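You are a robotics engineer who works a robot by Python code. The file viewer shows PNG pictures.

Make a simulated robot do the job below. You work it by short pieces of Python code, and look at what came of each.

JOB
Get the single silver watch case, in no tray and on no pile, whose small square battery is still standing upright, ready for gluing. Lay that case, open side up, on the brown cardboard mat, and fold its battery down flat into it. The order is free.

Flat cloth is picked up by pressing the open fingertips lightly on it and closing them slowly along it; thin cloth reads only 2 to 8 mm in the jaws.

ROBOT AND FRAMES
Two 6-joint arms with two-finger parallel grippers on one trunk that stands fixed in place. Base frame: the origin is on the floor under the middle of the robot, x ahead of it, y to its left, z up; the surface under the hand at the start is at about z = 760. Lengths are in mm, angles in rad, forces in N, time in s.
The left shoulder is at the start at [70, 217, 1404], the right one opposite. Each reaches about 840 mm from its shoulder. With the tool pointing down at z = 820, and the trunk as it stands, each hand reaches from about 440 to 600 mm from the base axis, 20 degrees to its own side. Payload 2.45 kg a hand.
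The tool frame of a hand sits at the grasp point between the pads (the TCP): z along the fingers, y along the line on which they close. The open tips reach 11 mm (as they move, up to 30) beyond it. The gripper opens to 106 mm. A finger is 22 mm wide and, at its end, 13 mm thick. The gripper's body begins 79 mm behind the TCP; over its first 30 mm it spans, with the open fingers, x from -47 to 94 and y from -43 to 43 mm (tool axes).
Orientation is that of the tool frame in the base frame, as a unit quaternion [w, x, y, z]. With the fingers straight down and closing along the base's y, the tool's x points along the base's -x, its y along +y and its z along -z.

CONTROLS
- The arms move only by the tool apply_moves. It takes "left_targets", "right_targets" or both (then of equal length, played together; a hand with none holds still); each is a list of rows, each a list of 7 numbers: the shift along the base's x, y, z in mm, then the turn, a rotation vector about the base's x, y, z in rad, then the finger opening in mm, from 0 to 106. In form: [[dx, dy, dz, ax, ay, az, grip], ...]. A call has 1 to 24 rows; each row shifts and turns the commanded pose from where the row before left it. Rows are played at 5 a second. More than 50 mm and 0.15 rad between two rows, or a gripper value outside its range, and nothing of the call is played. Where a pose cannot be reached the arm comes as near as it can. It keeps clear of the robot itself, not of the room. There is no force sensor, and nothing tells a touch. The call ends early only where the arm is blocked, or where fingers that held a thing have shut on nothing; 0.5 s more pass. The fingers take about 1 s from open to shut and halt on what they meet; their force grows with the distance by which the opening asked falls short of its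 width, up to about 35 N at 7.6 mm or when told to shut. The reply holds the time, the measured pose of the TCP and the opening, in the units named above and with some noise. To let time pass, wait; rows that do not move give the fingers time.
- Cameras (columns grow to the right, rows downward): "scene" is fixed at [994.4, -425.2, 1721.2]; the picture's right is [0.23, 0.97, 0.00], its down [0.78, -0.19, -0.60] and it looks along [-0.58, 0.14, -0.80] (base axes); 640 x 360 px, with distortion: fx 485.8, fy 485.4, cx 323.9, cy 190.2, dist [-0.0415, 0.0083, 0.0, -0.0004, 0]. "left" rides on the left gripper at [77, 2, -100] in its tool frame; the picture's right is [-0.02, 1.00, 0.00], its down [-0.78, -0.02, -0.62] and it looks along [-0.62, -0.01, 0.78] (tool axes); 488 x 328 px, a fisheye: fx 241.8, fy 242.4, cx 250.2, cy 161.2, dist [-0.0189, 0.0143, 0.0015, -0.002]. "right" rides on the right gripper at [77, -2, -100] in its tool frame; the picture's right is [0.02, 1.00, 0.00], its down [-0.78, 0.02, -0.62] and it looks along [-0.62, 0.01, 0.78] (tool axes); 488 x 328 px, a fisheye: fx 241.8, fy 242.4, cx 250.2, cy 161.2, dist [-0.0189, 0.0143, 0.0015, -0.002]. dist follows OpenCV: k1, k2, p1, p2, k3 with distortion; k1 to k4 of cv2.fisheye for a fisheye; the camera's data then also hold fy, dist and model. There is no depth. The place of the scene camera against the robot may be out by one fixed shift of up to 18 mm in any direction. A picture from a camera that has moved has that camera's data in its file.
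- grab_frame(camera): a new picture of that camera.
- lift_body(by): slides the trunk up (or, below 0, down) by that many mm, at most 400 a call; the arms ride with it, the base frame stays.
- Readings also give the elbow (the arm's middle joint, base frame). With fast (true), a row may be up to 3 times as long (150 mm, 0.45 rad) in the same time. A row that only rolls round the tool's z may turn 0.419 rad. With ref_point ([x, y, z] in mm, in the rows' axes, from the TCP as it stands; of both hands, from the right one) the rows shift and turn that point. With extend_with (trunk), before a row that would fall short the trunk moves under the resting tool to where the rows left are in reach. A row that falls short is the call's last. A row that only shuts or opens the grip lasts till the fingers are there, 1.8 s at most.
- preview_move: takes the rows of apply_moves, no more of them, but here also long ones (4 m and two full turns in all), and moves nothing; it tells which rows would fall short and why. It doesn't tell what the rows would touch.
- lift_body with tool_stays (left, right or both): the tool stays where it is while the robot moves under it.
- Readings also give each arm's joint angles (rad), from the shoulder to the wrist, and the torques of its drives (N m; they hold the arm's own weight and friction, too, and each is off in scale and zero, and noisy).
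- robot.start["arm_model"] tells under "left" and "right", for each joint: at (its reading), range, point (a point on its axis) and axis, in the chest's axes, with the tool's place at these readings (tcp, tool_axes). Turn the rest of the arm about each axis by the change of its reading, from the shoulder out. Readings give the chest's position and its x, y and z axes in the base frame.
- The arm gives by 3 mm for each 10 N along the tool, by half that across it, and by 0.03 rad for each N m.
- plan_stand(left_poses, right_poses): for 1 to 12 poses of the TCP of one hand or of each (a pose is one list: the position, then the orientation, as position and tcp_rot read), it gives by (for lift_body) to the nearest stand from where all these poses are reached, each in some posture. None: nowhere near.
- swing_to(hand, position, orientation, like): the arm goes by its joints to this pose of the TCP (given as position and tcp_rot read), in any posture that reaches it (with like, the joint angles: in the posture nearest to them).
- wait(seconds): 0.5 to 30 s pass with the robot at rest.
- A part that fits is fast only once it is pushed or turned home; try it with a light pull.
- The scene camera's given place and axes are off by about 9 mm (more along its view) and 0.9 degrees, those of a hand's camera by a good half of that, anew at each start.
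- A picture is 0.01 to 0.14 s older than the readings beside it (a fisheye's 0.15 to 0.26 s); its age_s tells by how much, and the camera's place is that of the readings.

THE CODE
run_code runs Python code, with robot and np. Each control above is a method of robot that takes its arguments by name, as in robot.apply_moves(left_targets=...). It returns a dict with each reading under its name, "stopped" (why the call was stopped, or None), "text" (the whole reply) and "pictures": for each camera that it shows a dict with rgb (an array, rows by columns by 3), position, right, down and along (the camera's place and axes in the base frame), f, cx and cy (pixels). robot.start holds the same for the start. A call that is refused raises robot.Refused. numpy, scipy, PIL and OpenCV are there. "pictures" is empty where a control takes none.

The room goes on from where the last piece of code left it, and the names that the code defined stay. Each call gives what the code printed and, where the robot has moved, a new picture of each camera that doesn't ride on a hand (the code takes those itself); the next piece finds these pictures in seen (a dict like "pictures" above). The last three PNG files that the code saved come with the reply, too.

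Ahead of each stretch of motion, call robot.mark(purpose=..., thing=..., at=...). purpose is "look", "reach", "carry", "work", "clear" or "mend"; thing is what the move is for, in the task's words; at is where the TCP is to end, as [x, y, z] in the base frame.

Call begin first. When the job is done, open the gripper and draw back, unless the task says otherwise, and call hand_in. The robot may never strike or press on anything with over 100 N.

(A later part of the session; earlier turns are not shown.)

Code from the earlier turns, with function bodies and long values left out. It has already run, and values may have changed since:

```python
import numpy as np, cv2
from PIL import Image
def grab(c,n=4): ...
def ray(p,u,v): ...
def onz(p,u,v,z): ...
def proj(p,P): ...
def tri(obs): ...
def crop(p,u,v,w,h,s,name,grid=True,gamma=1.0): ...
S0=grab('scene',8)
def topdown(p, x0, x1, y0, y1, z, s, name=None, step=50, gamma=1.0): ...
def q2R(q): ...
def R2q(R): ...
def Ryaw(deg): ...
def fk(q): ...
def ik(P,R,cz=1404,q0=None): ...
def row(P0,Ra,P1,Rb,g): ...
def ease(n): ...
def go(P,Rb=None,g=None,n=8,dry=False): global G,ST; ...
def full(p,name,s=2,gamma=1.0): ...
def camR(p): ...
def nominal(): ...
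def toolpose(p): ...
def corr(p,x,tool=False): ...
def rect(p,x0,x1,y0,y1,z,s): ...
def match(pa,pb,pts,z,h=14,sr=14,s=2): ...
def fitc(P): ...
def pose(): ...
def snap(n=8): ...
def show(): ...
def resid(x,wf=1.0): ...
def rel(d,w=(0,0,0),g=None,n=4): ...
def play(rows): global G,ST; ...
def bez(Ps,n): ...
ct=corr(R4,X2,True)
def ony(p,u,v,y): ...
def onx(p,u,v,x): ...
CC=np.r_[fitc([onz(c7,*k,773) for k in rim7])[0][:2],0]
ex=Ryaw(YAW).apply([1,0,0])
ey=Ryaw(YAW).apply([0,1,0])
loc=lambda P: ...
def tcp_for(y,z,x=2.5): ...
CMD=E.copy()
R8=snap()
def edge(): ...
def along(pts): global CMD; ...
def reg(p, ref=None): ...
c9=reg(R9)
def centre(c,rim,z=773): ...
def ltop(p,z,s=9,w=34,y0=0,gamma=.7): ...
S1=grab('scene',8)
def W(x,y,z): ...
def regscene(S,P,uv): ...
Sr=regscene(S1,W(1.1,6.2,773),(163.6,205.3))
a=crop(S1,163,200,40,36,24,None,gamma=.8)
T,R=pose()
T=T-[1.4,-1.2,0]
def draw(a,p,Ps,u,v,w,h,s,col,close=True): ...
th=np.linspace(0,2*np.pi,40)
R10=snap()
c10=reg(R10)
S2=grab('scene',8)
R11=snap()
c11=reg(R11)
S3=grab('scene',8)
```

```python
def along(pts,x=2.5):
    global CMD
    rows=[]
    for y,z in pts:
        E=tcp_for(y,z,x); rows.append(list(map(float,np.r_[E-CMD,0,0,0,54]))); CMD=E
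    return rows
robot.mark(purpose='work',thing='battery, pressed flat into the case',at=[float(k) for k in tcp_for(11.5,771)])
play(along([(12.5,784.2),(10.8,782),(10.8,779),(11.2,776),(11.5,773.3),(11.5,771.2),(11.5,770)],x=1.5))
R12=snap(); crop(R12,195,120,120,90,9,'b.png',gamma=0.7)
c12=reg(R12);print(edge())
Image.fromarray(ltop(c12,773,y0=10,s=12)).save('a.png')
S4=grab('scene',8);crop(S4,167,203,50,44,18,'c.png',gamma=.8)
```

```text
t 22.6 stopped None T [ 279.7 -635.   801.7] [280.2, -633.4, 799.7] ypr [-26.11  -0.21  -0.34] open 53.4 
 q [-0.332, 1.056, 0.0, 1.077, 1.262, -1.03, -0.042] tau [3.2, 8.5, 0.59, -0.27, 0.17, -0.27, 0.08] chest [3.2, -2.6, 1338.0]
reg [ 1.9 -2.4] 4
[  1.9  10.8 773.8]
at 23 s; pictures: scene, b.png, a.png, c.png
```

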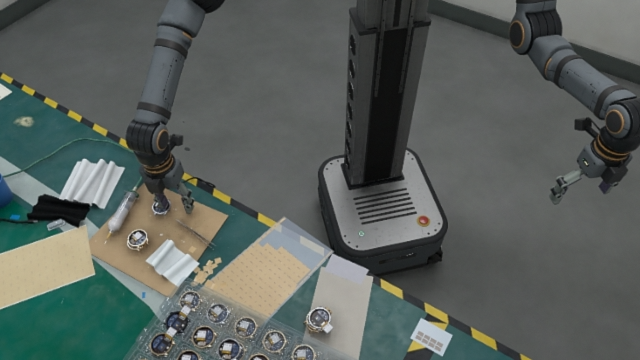

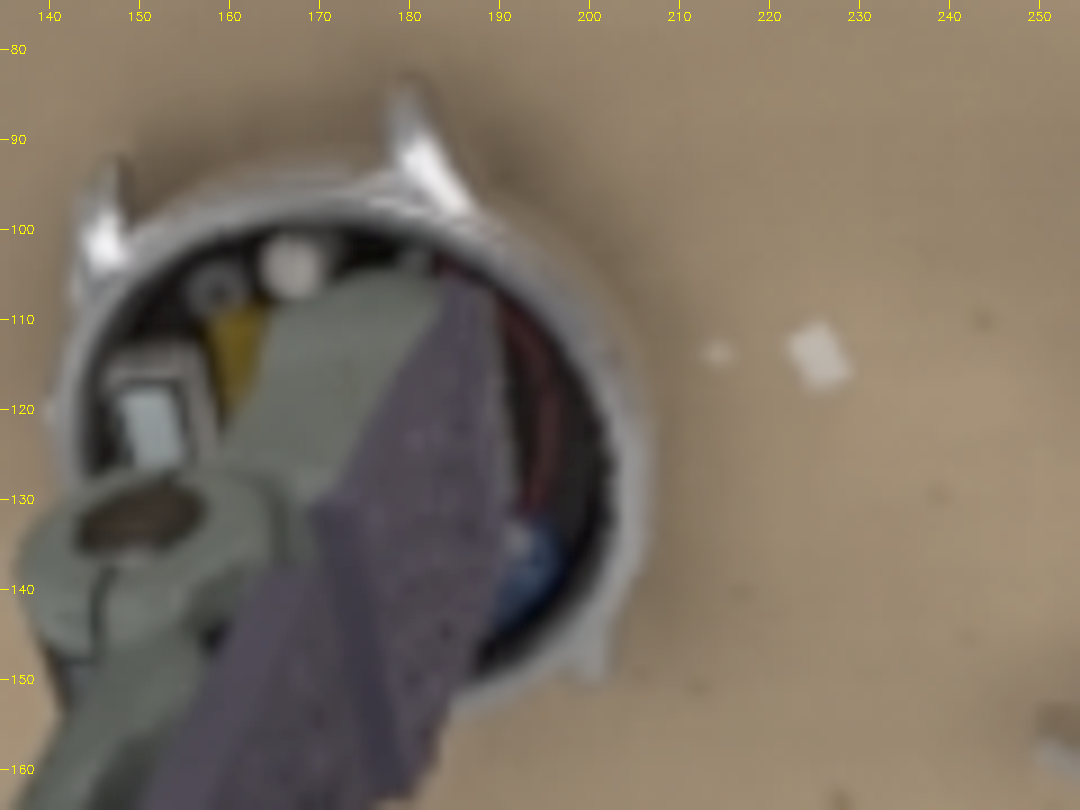

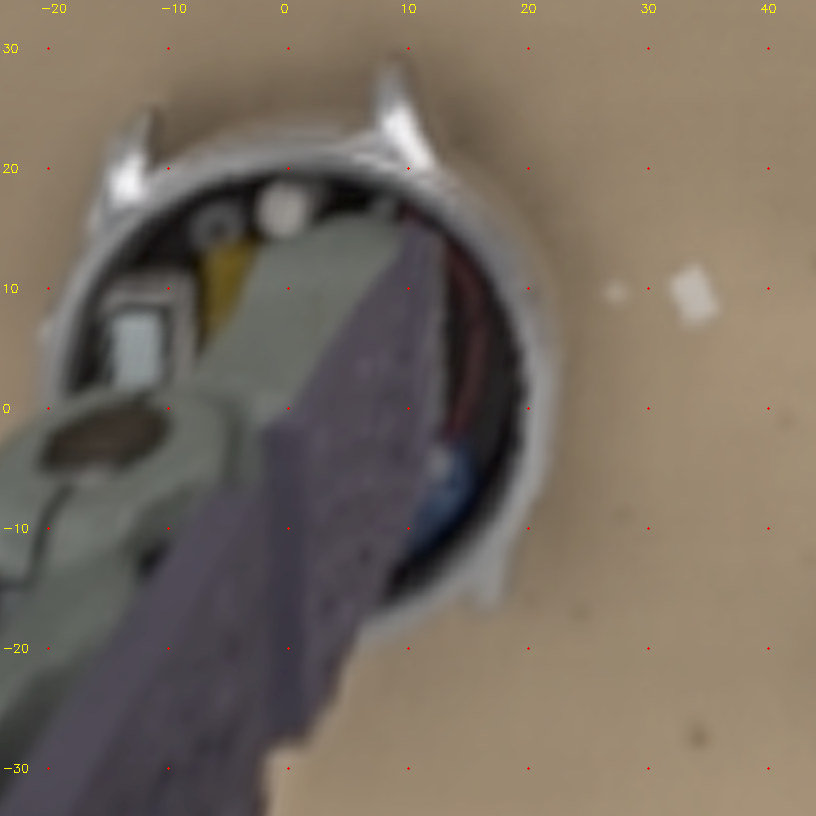

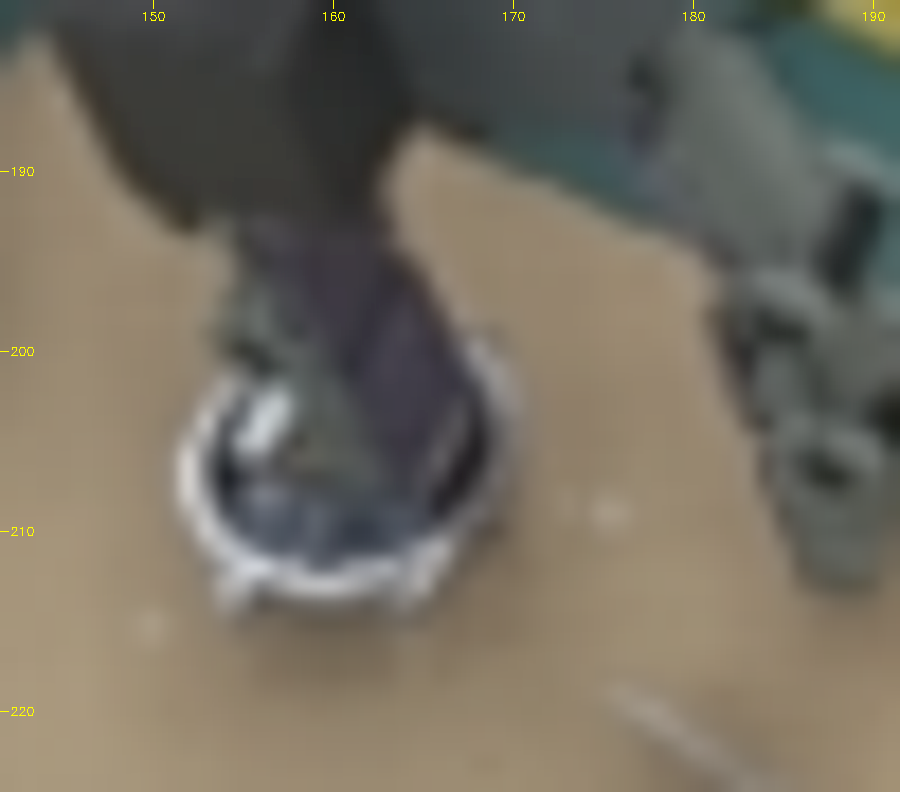

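```python
T,R=pose()
robot.mark(purpose='clear',thing='silver watch case with the folded battery',at=[float(T[0]),float(T[1]),845.0])
play(rel([0,0,47],n=5)); CMD=CMD+[0,0,47]
R13=snap(12); crop(R13,190,100,100,80,11,'b.png',gamma=0.8)
c13=reg(R13);print(edge())
Image.fromarray(ltop(c13,773,y0=0,s=12)).save('a.png')
S5=grab('scene',12);crop(S5,150,222,70,66,14,'c.png',gamma=1)
```

```text
t 24.0 stopped None T [ 278.6 -633.9  845.5] [279.4, -634.1, 844.4] ypr [-26.21  -0.3   -0.29] open 53.4 
 q [-0.592, 1.306, 0.0, 1.241, 1.534, -0.922, 0.058] tau [4.14, 10.09, 0.8, -1.84, 0.08, 0.04, 0.01] chest [2.5, -1.9, 1337.8]
reg [ 0.4 -0.9] 5
[  3.4  11.3 817.6]
at 24 s; pictures: scene, b.png, a.png, c.png
```

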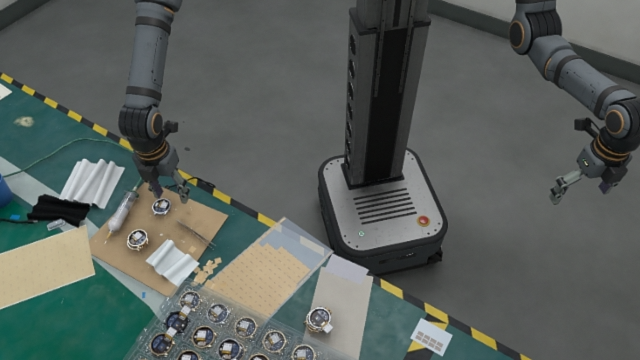

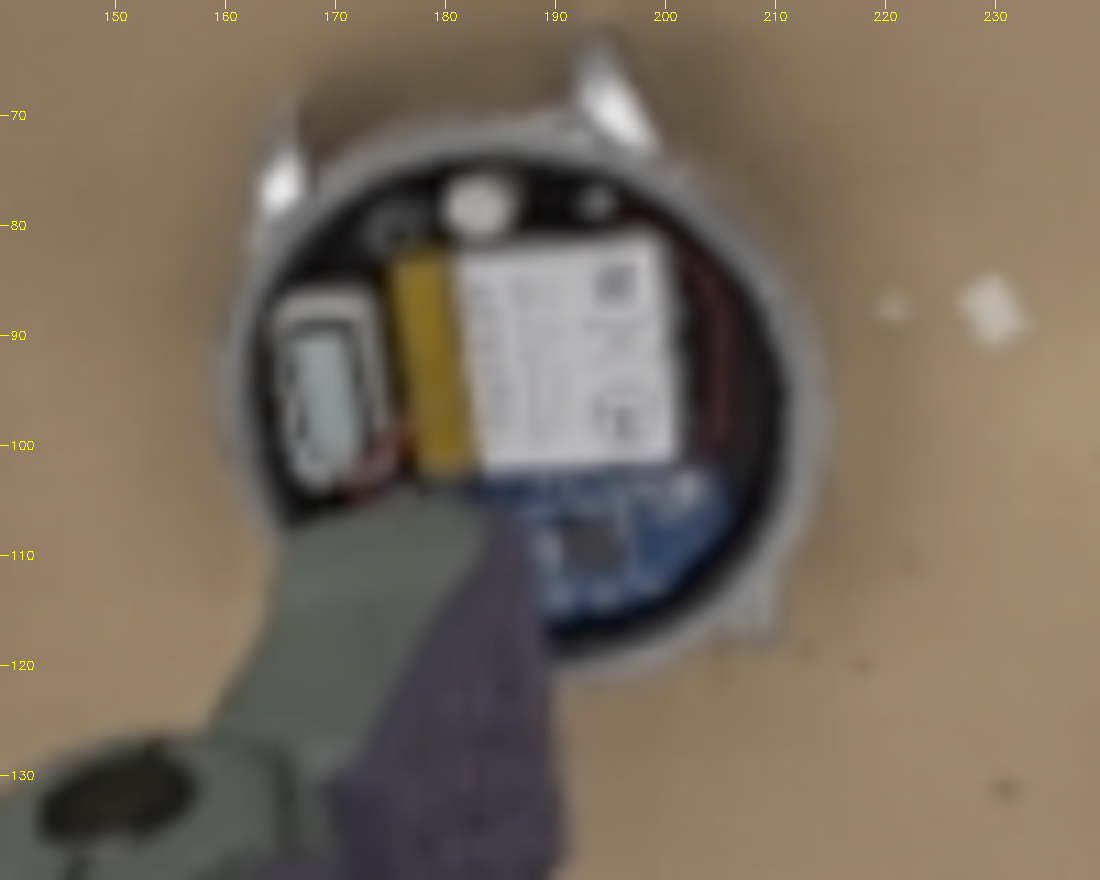

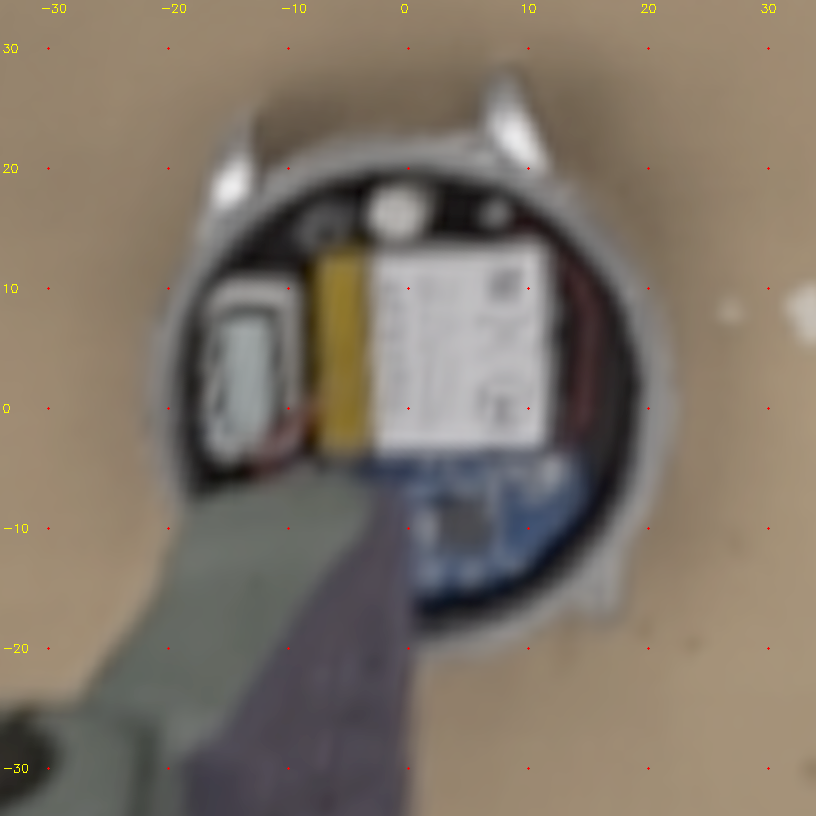

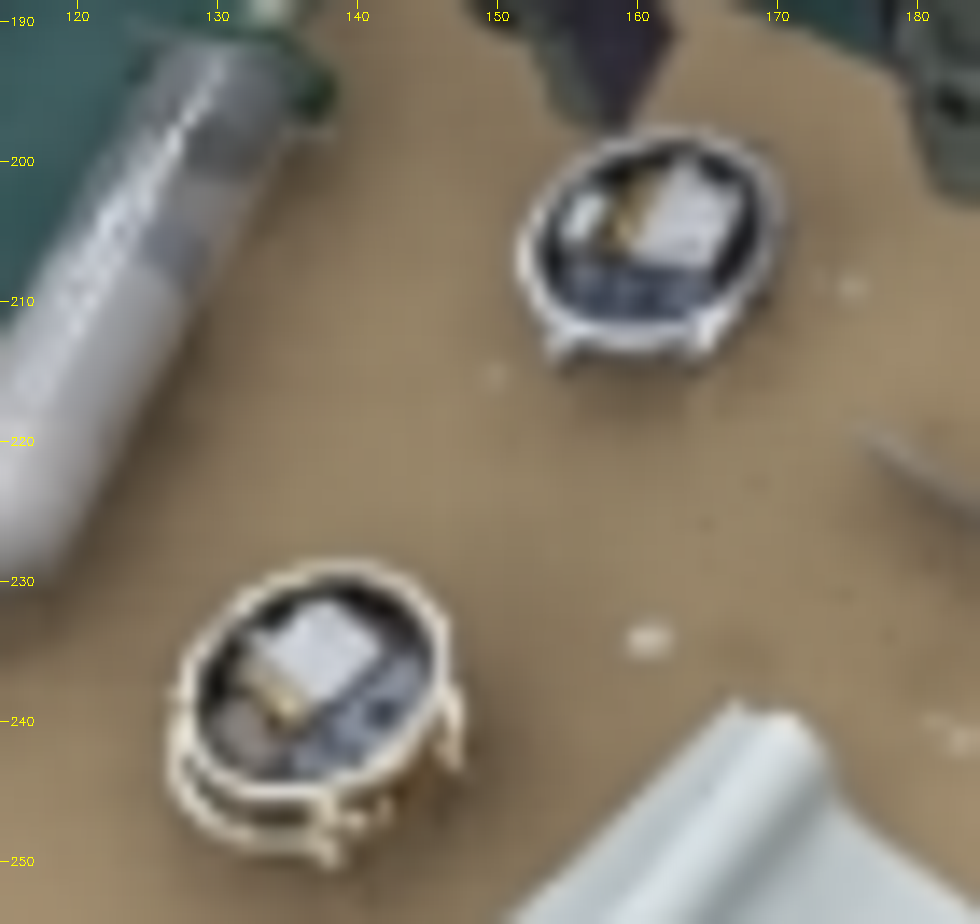

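```python
from scipy.ndimage import map_coordinates
def samp(p,xs,ys,z,ch):
    uv=proj(p,np.array([W(x,y,z) for x,y in zip(xs,ys)])); return map_coordinates(p['rgb'][...,ch].astype(float),[uv[:,1],uv[:,0]],order=3)
def edgefit(axis,c,rng,sign,ch):
    t=np.arange(-1.8,1.8,.05);o=[]
    for q in rng:
        v=samp(c13,c+t,np.full_like(t,q),773,ch) if axis=='x' else samp(c13,np.full_like(t,q),c+t,773,ch)
        g=np.clip(sign*np.gradient(v),0,None)**2;o.append(c+(g*t).sum()/g.sum())
    k=np.polyfit(rng,o,1);return round(np.degrees(np.arctan(k[0])),2),round(k[1],2),round(np.std(o-np.polyval(k,rng)),2)
print('near',edgefit('x',13.5,np.r_[np.arange(-6.5,-4,.5),np.arange(2,10.5,.5)],-1,0))
print('far',edgefit('x',-3.7,np.arange(-5,9,.5),1,0))
print('end',edgefit('y',12,np.arange(-2,12,.5),-1,1))
print('gold/white',edgefit('y',-3,np.arange(-2,12,.5),1,2))
print('hinge',edgefit('y',-7.7,np.arange(2,12,.5),1,0))
print(loc(c13['position']))
Sr=regscene(S5,W(0.5,0,773),(160.8,205.3))
for a,b in [((199.7,81),(167.6,201.7)),((201.3,101.7),(165,207.7)),((183.3,102.4),(159.3,206.8)),((180.7,82.3),(162.3,200.7))]:
    P,r=tri([(c13,*a),(Sr,*b)]);print(loc(P),np.round(r,1))
```

```text
near (np.float64(3.37), np.float64(13.04), np.float64(0.07))
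far (np.float64(2.01), np.float64(-3.46), np.float64(0.06))
end (np.float64(-0.11), np.float64(11.6), np.float64(0.13))
gold/white (np.float64(-0.63), np.float64(-2.91), np.float64(0.08))
hinge (np.float64(-1.38), np.float64(-7.16), np.float64(0.05))
[ 74.3  44.2 940.6]
[ 13.8  11.7 773.3] [0.1 0.1]
[ -3.4  11.9 772.4] [0.5 0.5]
[ -3.8  -2.6 772.1] [0.4 0.4]
[ 13.6  -2.4 773.4] [0.5 0.5]
at 24 s; pictures: none, as the robot has not moved
```

```python
T,R=pose();E=np.array([305,-540,900.])
rows=rel(E-T,g=106,n=6)
pv=robot.preview_move(right_targets=rows)['text'];print(pv,ik(E,R,1338))
if 'every row' in pv:
    robot.mark(purpose='clear',thing='silver watch case on the mat',at=[305,-540,900])
    play(rows)
R14=snap();S6=grab('scene',8)
full(R14,'a.png')
Image.fromarray(np.vstack([crop(S0,220,255,440,210,3,None,grid=False),crop(S6,220,255,440,210,3,None,grid=False)])).save('b.png')
crop(S6,150,222,70,66,14,'c.png')
```

```text
right hand would fall short: row 3, 4, 5, 6 (row 3: the arm can't take that pose from this posture; short by 26.0 mm and 0.0 rad; the last pose is in reach with the trunk moved by 50.0 mm; with extend_with the robot looks for a place from which the rows are in reach) (array([-0.74,  1.57,  1.58,  1.56, -0.87,  0.47]), np.float64(25.6))
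at 24 s; pictures: scene, a.png, b.png, c.png
```

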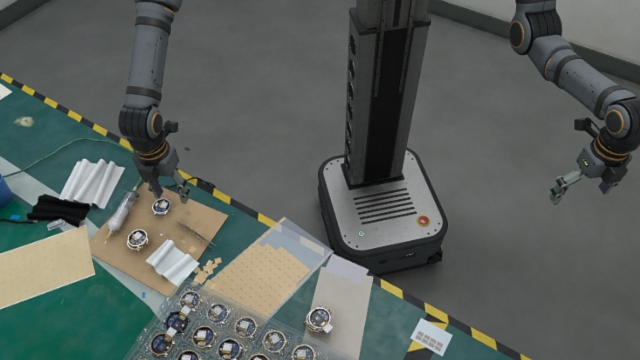

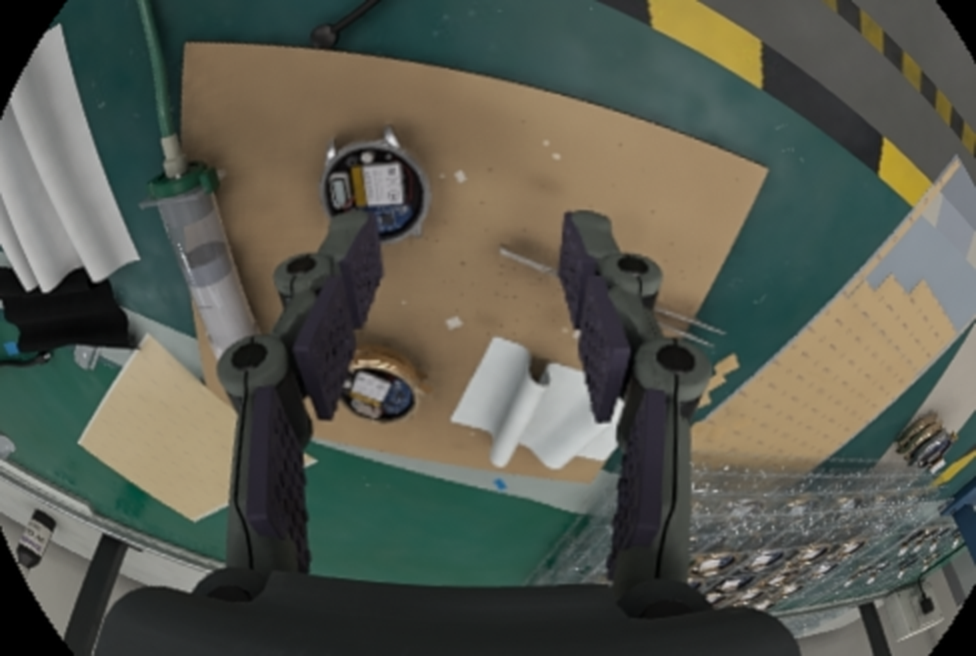

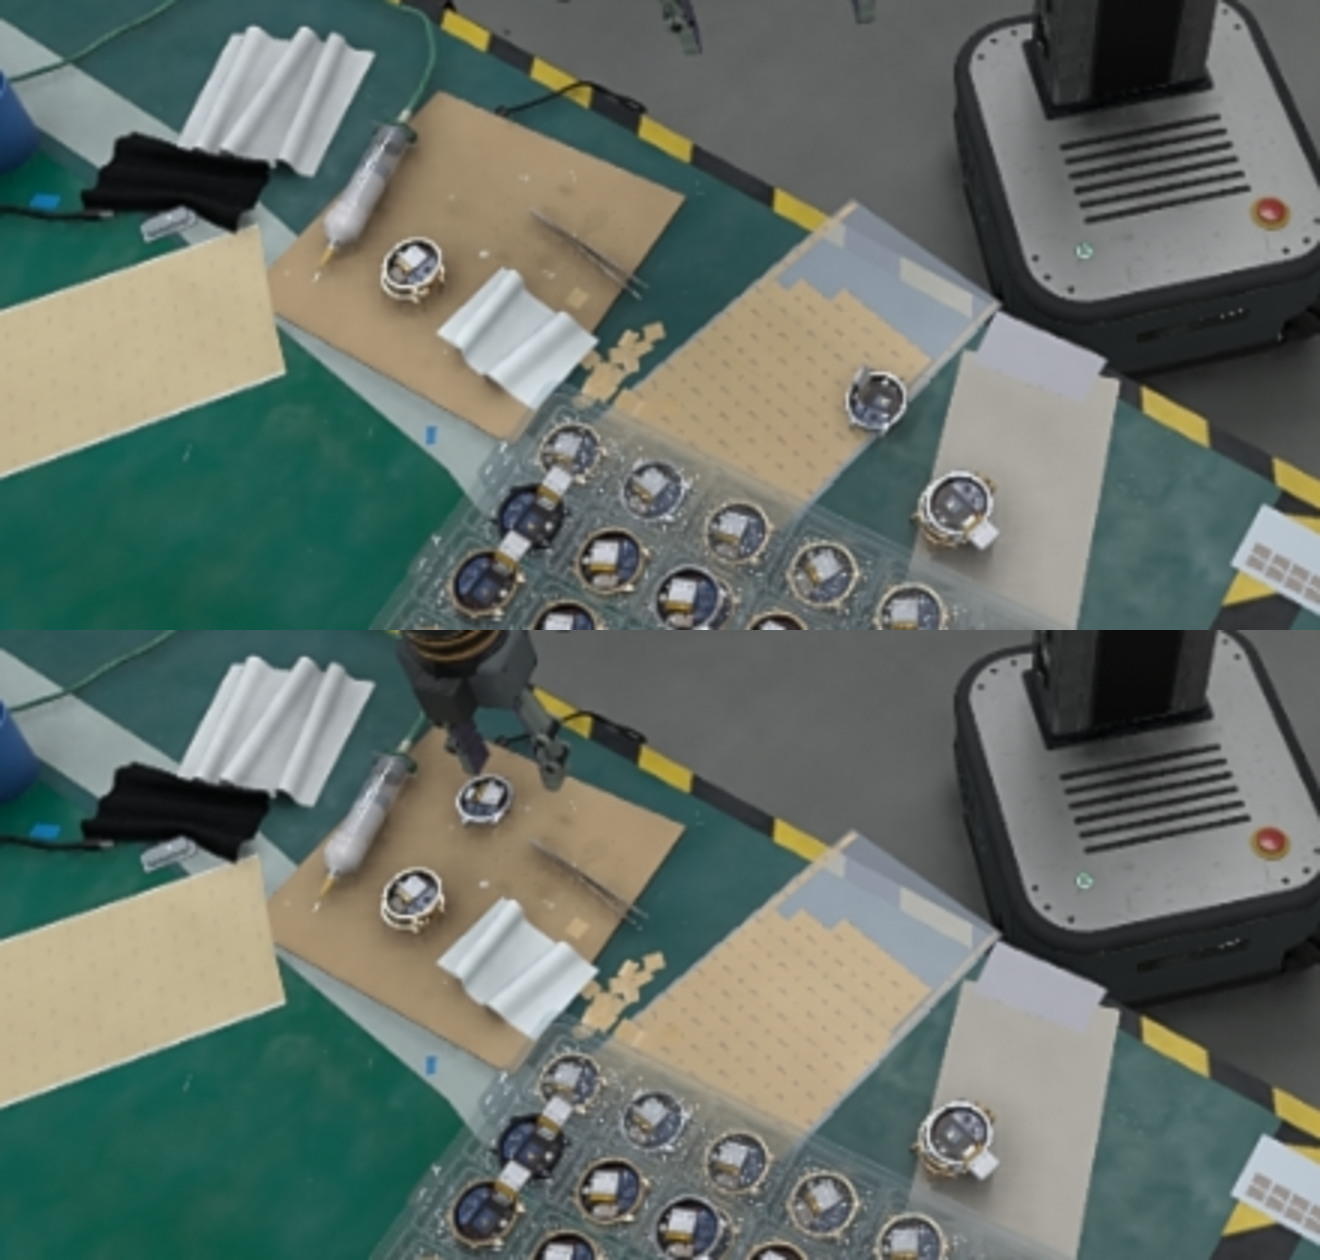

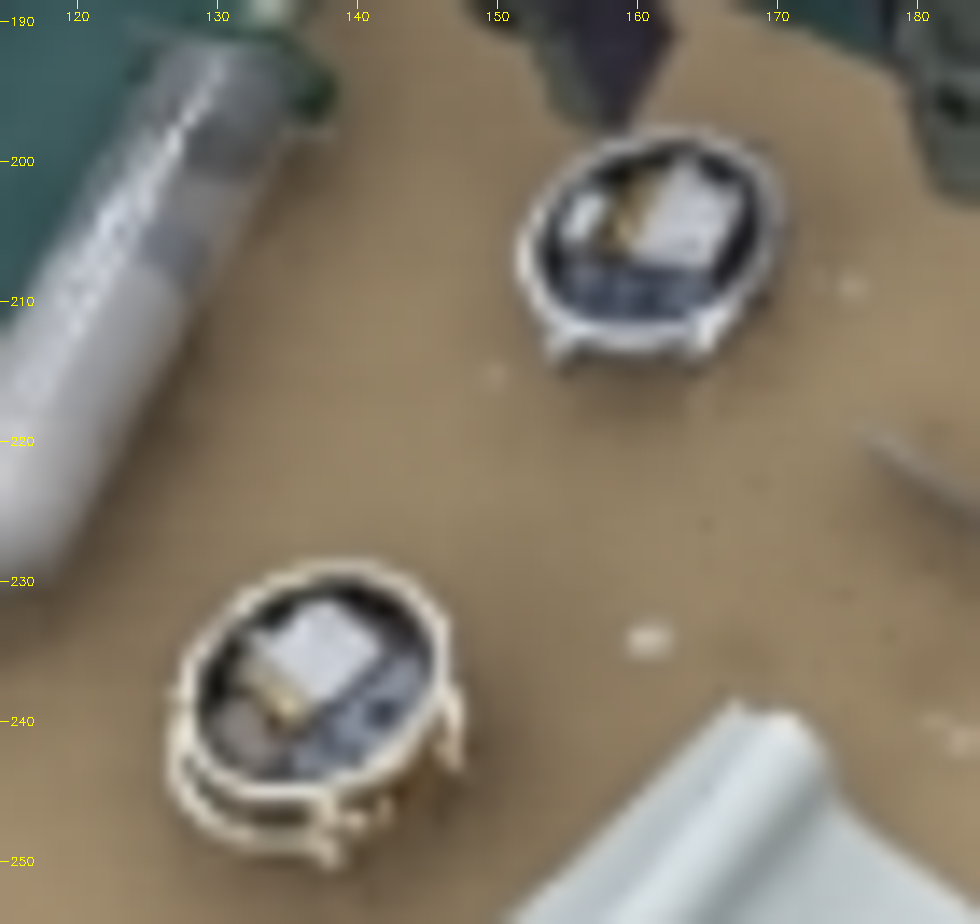

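```python
for E in [[365,-545,900],[385,-545,895],[400,-550,885]]:
    rows=rel(np.array(E)-T,g=106,n=6)
    pv=robot.preview_move(right_targets=rows)['text'];k=ik(np.array(E),R,1338);print(E,pv,k)
    if 'every row' in pv and k[1]<.5 and k[0][1]<1.3:
        robot.mark(purpose='clear',thing='silver watch case on the mat',at=E)
        play(rows);break
R14=snap();S6=grab('scene',8)
full(R14,'a.png');crop(S6,150,222,70,66,12,'c.png')
```

```text
[365, -545, 900] every row is in reach (array([-0.32,  1.22,  1.51,  1.24, -1.23,  0.4 ]), np.float64(0.0))
t 26.3 stopped None T [ 364.8 -546.   900.3] [364.8, -545.4, 900.1] ypr [-26.26   0.03  -0.28] open 105.6 
 q [-0.351, 1.258, 0.0, 1.522, 1.271, -1.203, 0.408] tau [6.98, 10.09, 0.88, 0.79, 0.14, 0.06, 0.08] chest [2.8, -1.7, 1337.8]
at 26 s; pictures: scene, a.png, c.png
```

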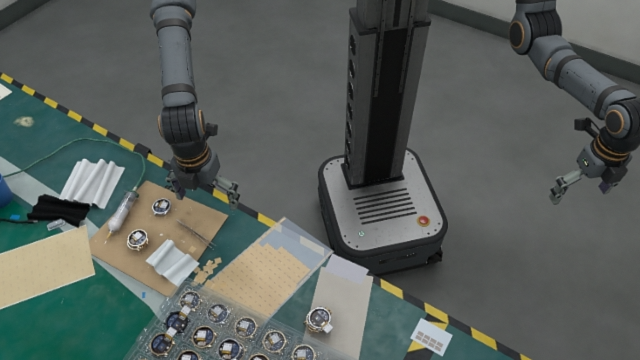

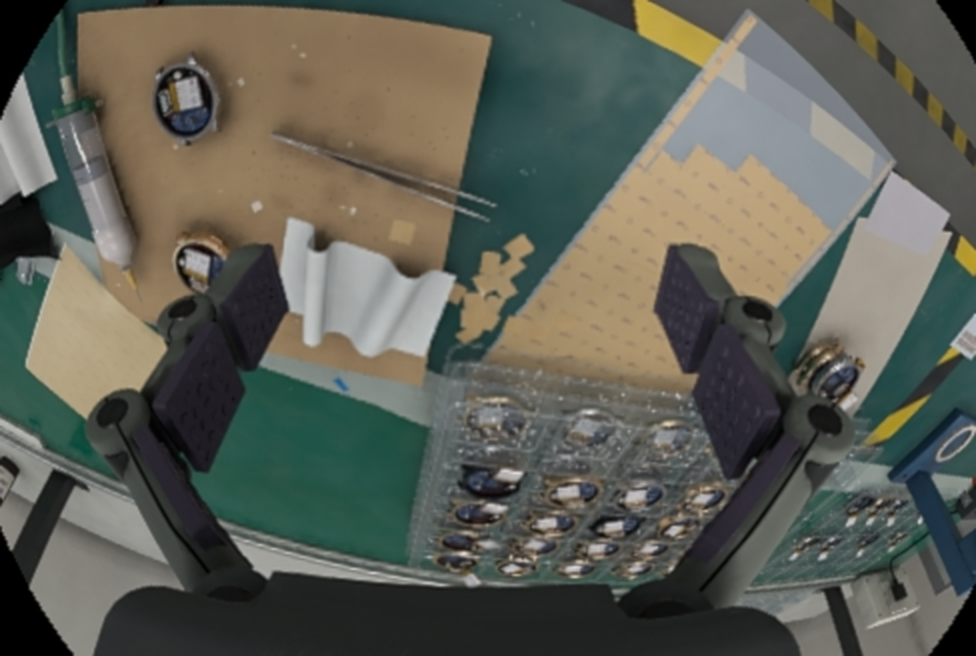

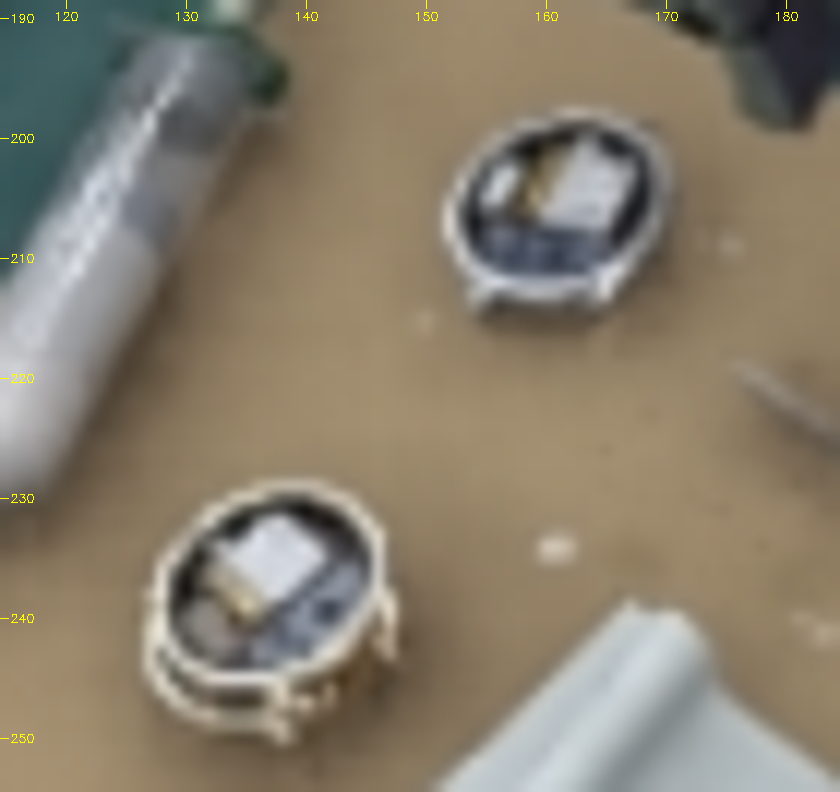

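Request:
hand_in()

```text
Handed in.
```

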